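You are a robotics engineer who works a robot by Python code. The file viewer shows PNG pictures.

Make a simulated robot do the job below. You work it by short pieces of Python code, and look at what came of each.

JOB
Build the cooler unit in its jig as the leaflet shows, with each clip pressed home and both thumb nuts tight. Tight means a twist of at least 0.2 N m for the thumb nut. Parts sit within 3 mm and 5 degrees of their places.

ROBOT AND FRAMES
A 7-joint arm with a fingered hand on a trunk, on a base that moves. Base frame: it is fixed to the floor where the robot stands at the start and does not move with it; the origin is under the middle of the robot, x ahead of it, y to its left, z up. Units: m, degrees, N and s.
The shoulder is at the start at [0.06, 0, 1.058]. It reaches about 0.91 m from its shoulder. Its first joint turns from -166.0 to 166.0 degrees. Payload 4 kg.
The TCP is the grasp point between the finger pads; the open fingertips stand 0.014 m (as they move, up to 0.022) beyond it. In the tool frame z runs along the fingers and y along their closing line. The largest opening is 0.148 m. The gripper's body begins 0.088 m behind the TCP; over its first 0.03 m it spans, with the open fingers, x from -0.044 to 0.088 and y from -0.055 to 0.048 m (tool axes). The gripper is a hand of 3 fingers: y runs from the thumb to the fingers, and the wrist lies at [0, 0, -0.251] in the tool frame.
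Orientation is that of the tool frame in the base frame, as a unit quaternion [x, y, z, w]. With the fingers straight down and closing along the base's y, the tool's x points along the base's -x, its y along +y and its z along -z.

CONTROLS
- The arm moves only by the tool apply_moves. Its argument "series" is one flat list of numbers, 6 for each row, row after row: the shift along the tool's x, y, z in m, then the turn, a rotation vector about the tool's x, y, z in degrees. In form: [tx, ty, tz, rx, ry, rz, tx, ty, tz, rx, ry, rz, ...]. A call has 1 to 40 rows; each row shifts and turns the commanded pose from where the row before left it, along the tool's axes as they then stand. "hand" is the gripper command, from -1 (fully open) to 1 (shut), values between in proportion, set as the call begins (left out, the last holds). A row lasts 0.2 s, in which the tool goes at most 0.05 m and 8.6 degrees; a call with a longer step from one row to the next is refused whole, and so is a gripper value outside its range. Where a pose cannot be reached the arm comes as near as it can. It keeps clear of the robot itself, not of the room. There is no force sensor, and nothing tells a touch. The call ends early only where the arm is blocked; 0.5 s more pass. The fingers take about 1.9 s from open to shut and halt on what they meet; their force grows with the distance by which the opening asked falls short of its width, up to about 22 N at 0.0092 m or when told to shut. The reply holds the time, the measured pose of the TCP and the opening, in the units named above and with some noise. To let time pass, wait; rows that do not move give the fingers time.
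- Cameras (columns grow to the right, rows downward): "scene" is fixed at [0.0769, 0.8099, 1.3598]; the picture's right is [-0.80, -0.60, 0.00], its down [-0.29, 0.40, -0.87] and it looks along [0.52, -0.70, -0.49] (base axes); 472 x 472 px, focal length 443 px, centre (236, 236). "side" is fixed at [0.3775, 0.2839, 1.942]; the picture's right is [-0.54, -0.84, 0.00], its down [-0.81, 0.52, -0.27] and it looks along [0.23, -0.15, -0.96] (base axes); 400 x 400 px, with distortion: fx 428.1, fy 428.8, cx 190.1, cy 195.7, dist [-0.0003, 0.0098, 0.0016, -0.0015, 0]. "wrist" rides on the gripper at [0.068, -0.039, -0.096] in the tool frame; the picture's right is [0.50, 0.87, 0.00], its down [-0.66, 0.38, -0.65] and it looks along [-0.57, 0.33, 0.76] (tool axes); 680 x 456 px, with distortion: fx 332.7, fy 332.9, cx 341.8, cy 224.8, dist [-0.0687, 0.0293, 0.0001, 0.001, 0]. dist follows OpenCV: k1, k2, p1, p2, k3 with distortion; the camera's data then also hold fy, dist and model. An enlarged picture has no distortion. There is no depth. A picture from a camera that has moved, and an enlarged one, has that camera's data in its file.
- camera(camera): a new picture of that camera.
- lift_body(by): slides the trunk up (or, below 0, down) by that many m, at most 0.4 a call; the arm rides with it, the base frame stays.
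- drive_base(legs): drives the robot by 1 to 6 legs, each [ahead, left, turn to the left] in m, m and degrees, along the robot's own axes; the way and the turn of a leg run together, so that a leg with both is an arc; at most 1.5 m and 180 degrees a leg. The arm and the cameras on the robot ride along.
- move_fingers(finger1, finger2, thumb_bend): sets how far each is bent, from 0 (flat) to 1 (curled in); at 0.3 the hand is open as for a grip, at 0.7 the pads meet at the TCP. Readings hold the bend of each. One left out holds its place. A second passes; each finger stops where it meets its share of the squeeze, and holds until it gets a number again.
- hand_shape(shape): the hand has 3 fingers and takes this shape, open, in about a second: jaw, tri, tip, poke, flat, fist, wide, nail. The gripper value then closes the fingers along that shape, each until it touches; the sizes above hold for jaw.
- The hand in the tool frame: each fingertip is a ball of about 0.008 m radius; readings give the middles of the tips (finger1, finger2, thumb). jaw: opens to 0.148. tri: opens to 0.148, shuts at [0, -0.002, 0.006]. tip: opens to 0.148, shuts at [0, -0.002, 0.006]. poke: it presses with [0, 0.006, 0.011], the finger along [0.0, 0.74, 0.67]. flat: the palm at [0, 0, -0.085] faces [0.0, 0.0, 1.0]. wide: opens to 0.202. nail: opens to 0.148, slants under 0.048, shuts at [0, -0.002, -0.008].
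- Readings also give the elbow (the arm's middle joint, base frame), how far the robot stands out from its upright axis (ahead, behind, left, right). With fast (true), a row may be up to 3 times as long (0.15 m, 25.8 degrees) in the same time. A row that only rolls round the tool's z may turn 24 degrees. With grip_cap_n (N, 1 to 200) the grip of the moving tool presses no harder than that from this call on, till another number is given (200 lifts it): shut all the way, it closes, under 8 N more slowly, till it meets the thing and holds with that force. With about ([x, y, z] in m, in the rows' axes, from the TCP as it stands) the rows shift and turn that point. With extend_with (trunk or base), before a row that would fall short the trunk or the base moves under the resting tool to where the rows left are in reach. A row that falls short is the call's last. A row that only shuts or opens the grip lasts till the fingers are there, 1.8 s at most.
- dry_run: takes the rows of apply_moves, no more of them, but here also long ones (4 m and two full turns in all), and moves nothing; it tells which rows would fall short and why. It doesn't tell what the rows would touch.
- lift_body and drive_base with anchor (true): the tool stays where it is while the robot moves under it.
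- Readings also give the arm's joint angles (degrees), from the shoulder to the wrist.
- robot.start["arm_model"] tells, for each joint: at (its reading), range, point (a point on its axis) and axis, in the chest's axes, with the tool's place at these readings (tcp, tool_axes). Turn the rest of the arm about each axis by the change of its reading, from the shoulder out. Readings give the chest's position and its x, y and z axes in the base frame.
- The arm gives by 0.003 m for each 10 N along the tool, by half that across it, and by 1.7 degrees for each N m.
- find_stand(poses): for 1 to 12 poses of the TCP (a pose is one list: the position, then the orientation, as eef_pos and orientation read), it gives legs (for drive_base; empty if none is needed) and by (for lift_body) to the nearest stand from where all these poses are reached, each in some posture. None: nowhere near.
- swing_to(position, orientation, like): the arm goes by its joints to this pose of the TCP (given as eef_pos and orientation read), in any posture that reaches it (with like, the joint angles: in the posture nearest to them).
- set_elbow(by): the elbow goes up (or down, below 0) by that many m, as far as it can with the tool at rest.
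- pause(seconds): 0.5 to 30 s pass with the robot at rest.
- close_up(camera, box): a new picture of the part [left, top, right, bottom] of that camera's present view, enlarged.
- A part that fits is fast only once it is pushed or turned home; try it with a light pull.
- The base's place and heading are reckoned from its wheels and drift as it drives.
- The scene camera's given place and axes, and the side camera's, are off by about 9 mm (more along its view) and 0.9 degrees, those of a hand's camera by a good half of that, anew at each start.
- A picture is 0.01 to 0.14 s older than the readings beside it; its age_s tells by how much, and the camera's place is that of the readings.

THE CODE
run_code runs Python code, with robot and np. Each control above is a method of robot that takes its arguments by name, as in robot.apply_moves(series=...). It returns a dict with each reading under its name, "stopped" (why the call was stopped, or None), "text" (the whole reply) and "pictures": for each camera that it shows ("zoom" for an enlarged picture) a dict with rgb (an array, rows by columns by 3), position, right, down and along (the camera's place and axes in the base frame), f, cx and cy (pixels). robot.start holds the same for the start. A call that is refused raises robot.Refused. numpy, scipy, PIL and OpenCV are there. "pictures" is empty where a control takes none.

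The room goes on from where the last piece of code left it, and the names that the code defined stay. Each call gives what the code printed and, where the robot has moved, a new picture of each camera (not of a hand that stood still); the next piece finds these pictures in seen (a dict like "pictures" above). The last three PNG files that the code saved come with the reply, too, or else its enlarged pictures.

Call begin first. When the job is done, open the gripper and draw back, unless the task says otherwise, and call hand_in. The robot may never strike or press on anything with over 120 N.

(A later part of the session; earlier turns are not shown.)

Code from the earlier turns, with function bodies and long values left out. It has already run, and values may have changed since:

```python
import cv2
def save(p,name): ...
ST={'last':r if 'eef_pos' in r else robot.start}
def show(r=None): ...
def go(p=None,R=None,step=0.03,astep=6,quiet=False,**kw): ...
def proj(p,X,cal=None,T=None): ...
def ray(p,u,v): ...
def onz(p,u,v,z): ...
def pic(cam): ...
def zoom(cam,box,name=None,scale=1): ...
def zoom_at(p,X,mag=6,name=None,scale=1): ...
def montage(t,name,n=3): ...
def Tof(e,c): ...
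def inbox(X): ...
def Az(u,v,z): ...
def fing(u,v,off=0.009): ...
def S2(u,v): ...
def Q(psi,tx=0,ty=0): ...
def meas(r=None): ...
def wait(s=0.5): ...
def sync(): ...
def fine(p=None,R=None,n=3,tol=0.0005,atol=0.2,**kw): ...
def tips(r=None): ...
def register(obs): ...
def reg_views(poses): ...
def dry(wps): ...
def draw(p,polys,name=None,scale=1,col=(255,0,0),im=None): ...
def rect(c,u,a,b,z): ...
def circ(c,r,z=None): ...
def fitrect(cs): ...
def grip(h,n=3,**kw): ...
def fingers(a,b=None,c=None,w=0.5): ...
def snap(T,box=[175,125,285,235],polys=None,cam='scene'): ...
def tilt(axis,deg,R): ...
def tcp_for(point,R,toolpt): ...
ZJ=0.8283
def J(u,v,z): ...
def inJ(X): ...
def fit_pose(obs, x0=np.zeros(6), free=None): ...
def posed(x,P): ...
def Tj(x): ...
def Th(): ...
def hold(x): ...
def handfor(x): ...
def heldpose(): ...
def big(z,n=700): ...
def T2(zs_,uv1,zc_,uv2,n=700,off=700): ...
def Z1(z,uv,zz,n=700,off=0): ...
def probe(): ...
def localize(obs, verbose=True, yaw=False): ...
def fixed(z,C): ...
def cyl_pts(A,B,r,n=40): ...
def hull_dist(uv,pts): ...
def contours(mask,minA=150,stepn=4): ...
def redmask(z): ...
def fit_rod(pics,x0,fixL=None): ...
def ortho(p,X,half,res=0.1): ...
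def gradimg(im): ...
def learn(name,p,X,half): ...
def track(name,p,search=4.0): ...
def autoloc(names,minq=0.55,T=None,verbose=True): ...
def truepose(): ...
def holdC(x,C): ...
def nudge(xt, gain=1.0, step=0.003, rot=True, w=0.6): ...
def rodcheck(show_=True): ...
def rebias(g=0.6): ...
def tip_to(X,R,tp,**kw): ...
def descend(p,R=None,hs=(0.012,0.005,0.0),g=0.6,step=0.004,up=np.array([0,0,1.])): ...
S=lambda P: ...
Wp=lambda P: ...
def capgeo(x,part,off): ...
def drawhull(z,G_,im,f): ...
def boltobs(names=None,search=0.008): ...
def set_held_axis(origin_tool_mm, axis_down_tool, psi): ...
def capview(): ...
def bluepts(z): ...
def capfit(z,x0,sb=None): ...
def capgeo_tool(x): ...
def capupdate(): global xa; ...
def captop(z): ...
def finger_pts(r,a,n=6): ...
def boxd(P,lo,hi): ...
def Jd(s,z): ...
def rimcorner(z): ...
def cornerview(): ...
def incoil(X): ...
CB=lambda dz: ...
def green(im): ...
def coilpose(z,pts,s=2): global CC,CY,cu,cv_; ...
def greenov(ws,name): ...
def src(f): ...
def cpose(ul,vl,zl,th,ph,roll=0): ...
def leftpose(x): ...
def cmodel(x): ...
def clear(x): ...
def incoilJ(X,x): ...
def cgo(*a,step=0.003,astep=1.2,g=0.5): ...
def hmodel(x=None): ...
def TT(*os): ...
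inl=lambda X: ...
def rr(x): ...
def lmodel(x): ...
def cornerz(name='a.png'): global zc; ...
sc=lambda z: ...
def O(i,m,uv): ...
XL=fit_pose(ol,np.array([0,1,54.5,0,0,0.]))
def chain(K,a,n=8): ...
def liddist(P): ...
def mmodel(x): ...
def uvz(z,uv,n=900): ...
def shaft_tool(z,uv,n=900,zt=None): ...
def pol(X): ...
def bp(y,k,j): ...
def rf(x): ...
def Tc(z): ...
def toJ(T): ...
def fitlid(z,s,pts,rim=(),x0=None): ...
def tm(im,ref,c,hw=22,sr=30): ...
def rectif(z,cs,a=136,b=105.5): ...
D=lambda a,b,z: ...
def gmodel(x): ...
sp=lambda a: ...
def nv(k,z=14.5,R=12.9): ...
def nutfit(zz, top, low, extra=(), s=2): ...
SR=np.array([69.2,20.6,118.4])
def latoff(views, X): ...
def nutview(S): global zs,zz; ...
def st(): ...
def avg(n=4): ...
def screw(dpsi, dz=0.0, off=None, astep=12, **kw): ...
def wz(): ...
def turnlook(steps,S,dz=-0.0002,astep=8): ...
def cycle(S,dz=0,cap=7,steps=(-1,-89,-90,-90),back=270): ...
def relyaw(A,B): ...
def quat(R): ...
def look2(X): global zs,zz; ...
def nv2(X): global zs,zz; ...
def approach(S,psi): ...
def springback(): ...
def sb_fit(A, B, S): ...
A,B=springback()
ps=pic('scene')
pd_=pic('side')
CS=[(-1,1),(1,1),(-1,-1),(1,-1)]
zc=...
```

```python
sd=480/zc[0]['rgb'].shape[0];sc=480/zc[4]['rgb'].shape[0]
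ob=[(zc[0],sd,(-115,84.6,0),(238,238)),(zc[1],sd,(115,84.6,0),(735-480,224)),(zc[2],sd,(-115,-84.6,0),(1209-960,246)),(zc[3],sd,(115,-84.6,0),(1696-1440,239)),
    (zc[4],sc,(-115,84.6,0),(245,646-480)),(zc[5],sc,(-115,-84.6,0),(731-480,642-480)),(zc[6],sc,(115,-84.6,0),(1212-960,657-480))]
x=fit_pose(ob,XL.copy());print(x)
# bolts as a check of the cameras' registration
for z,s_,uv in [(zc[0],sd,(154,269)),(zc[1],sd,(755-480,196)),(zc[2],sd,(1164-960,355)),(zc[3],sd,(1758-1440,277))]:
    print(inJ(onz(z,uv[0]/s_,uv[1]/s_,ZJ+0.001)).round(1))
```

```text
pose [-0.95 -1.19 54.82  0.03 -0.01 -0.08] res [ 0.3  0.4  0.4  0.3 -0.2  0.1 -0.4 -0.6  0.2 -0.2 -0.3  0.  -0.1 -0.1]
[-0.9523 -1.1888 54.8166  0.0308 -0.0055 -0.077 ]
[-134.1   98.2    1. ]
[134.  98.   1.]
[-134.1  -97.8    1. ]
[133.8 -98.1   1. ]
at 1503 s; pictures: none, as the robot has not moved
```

```python
pw=pic('wrist')
za=zoom('wrist',[410,250,530,330]);zb=zoom_at(pd_,J(0,5,60),3.0)
zl=zoom_at(ps,J(-71,19,108),14);zr=zoom_at(ps,J(69,19,108),14)
a=cv2.resize(za['rgb'][::-1,::-1].copy(),(1000,670),interpolation=cv2.INTER_CUBIC)
b=cv2.warpAffine(big(zb,670),cv2.getRotationMatrix2D((335,335),-30,1),(670,670))
save(np.hstack([a,b]),'a.png')
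zleaf=zoom('side',[0,35,185,220])
save(np.hstack([big(zl,600),big(zr,600),big(zleaf,600)]),'b.png')
```

```text
at 1503 s; pictures: a.png, b.png
```

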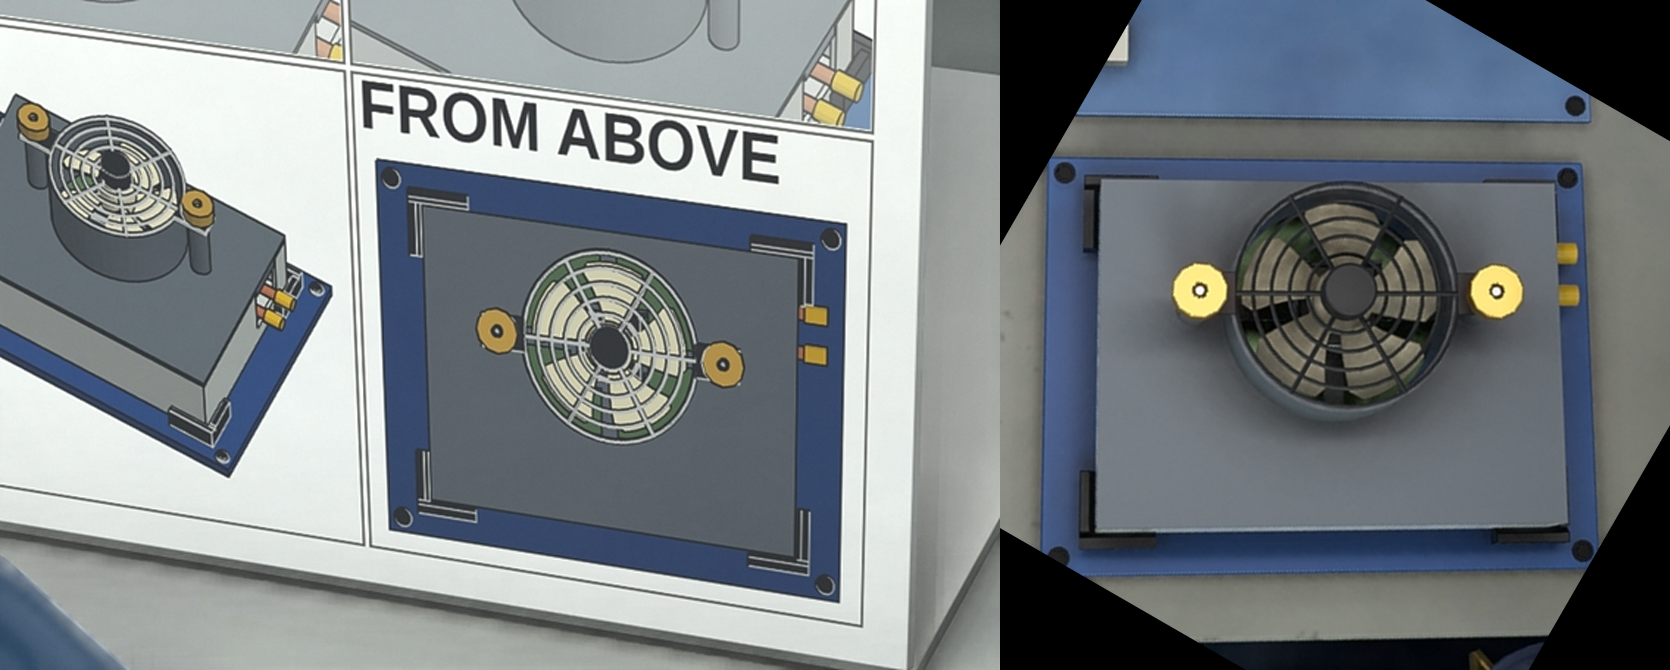

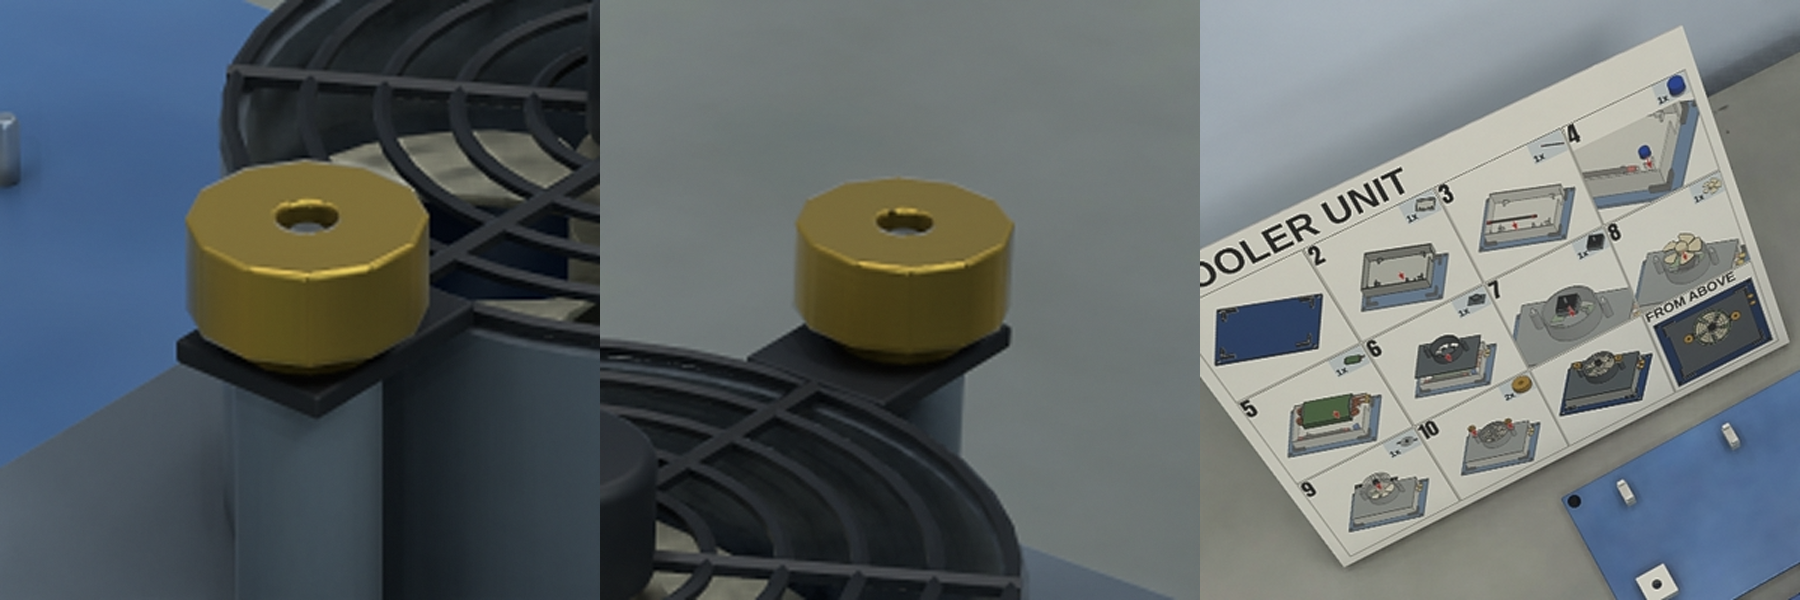

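```python
go([0.52,-0.20,1.12],-20,hand=-1,quiet=True);r=wait(2.0);show()
z1=zoom_at(ps,J(0,0,50),3);z2=zoom_at(pd_,J(0,0,50),2.8)
save(np.hstack([big(z1,700),big(z2,700)]),'a.png')
```

```text
t 1506.6 pos [ 0.5215 -0.2013  1.1213] yaw -20.1 err mm [ 1.5 -1.3  1.3] deg [-0.1  0.2 -0.1] w 0.1479 q [-14.2, 2.6, -20.0, 113.0, 0.9, 64.9, -75.3]
at 1507 s; pictures: scene, wrist, side, a.png
```

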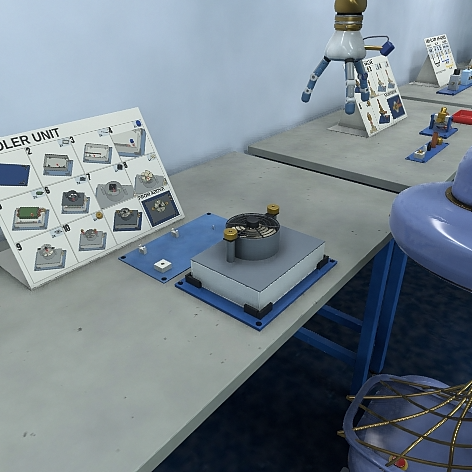

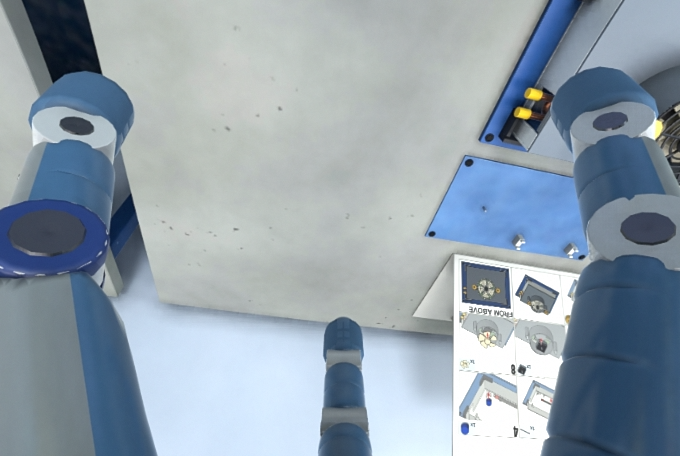

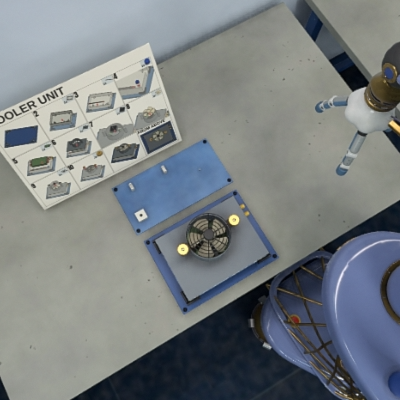

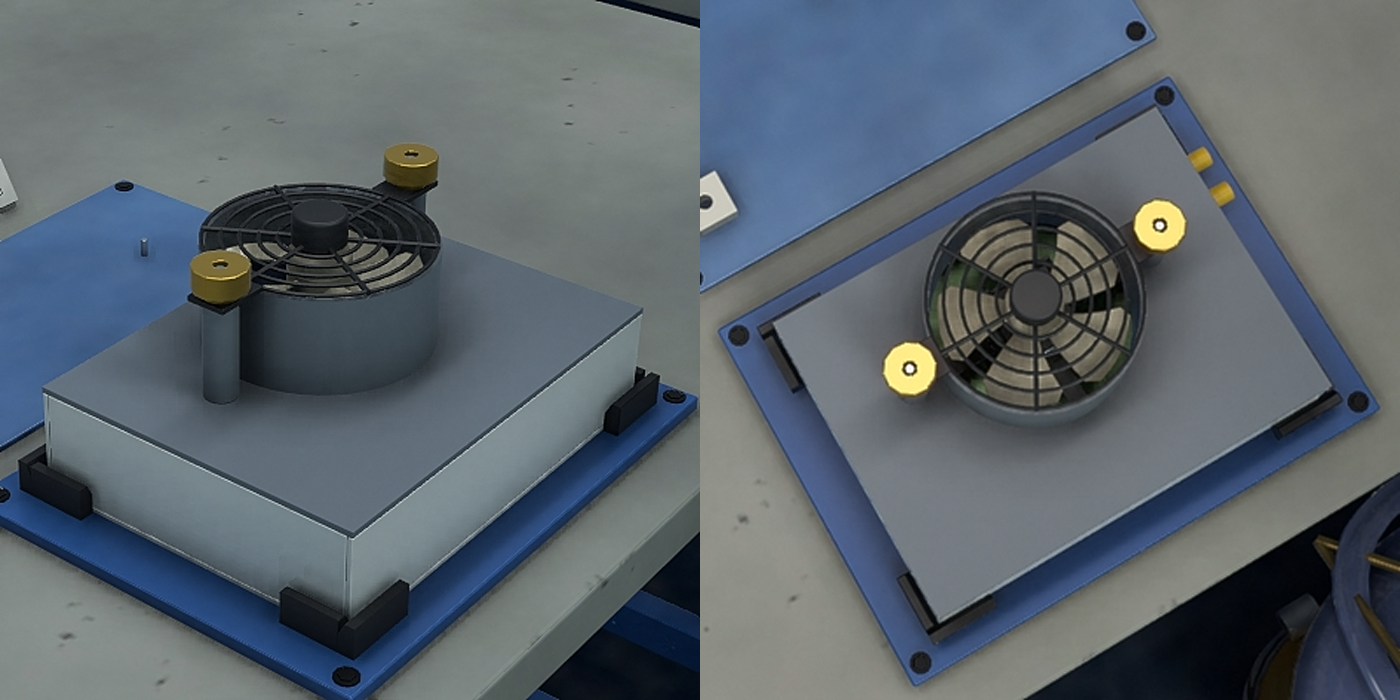

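Request:
hand_in()

```text
Handed in.
```

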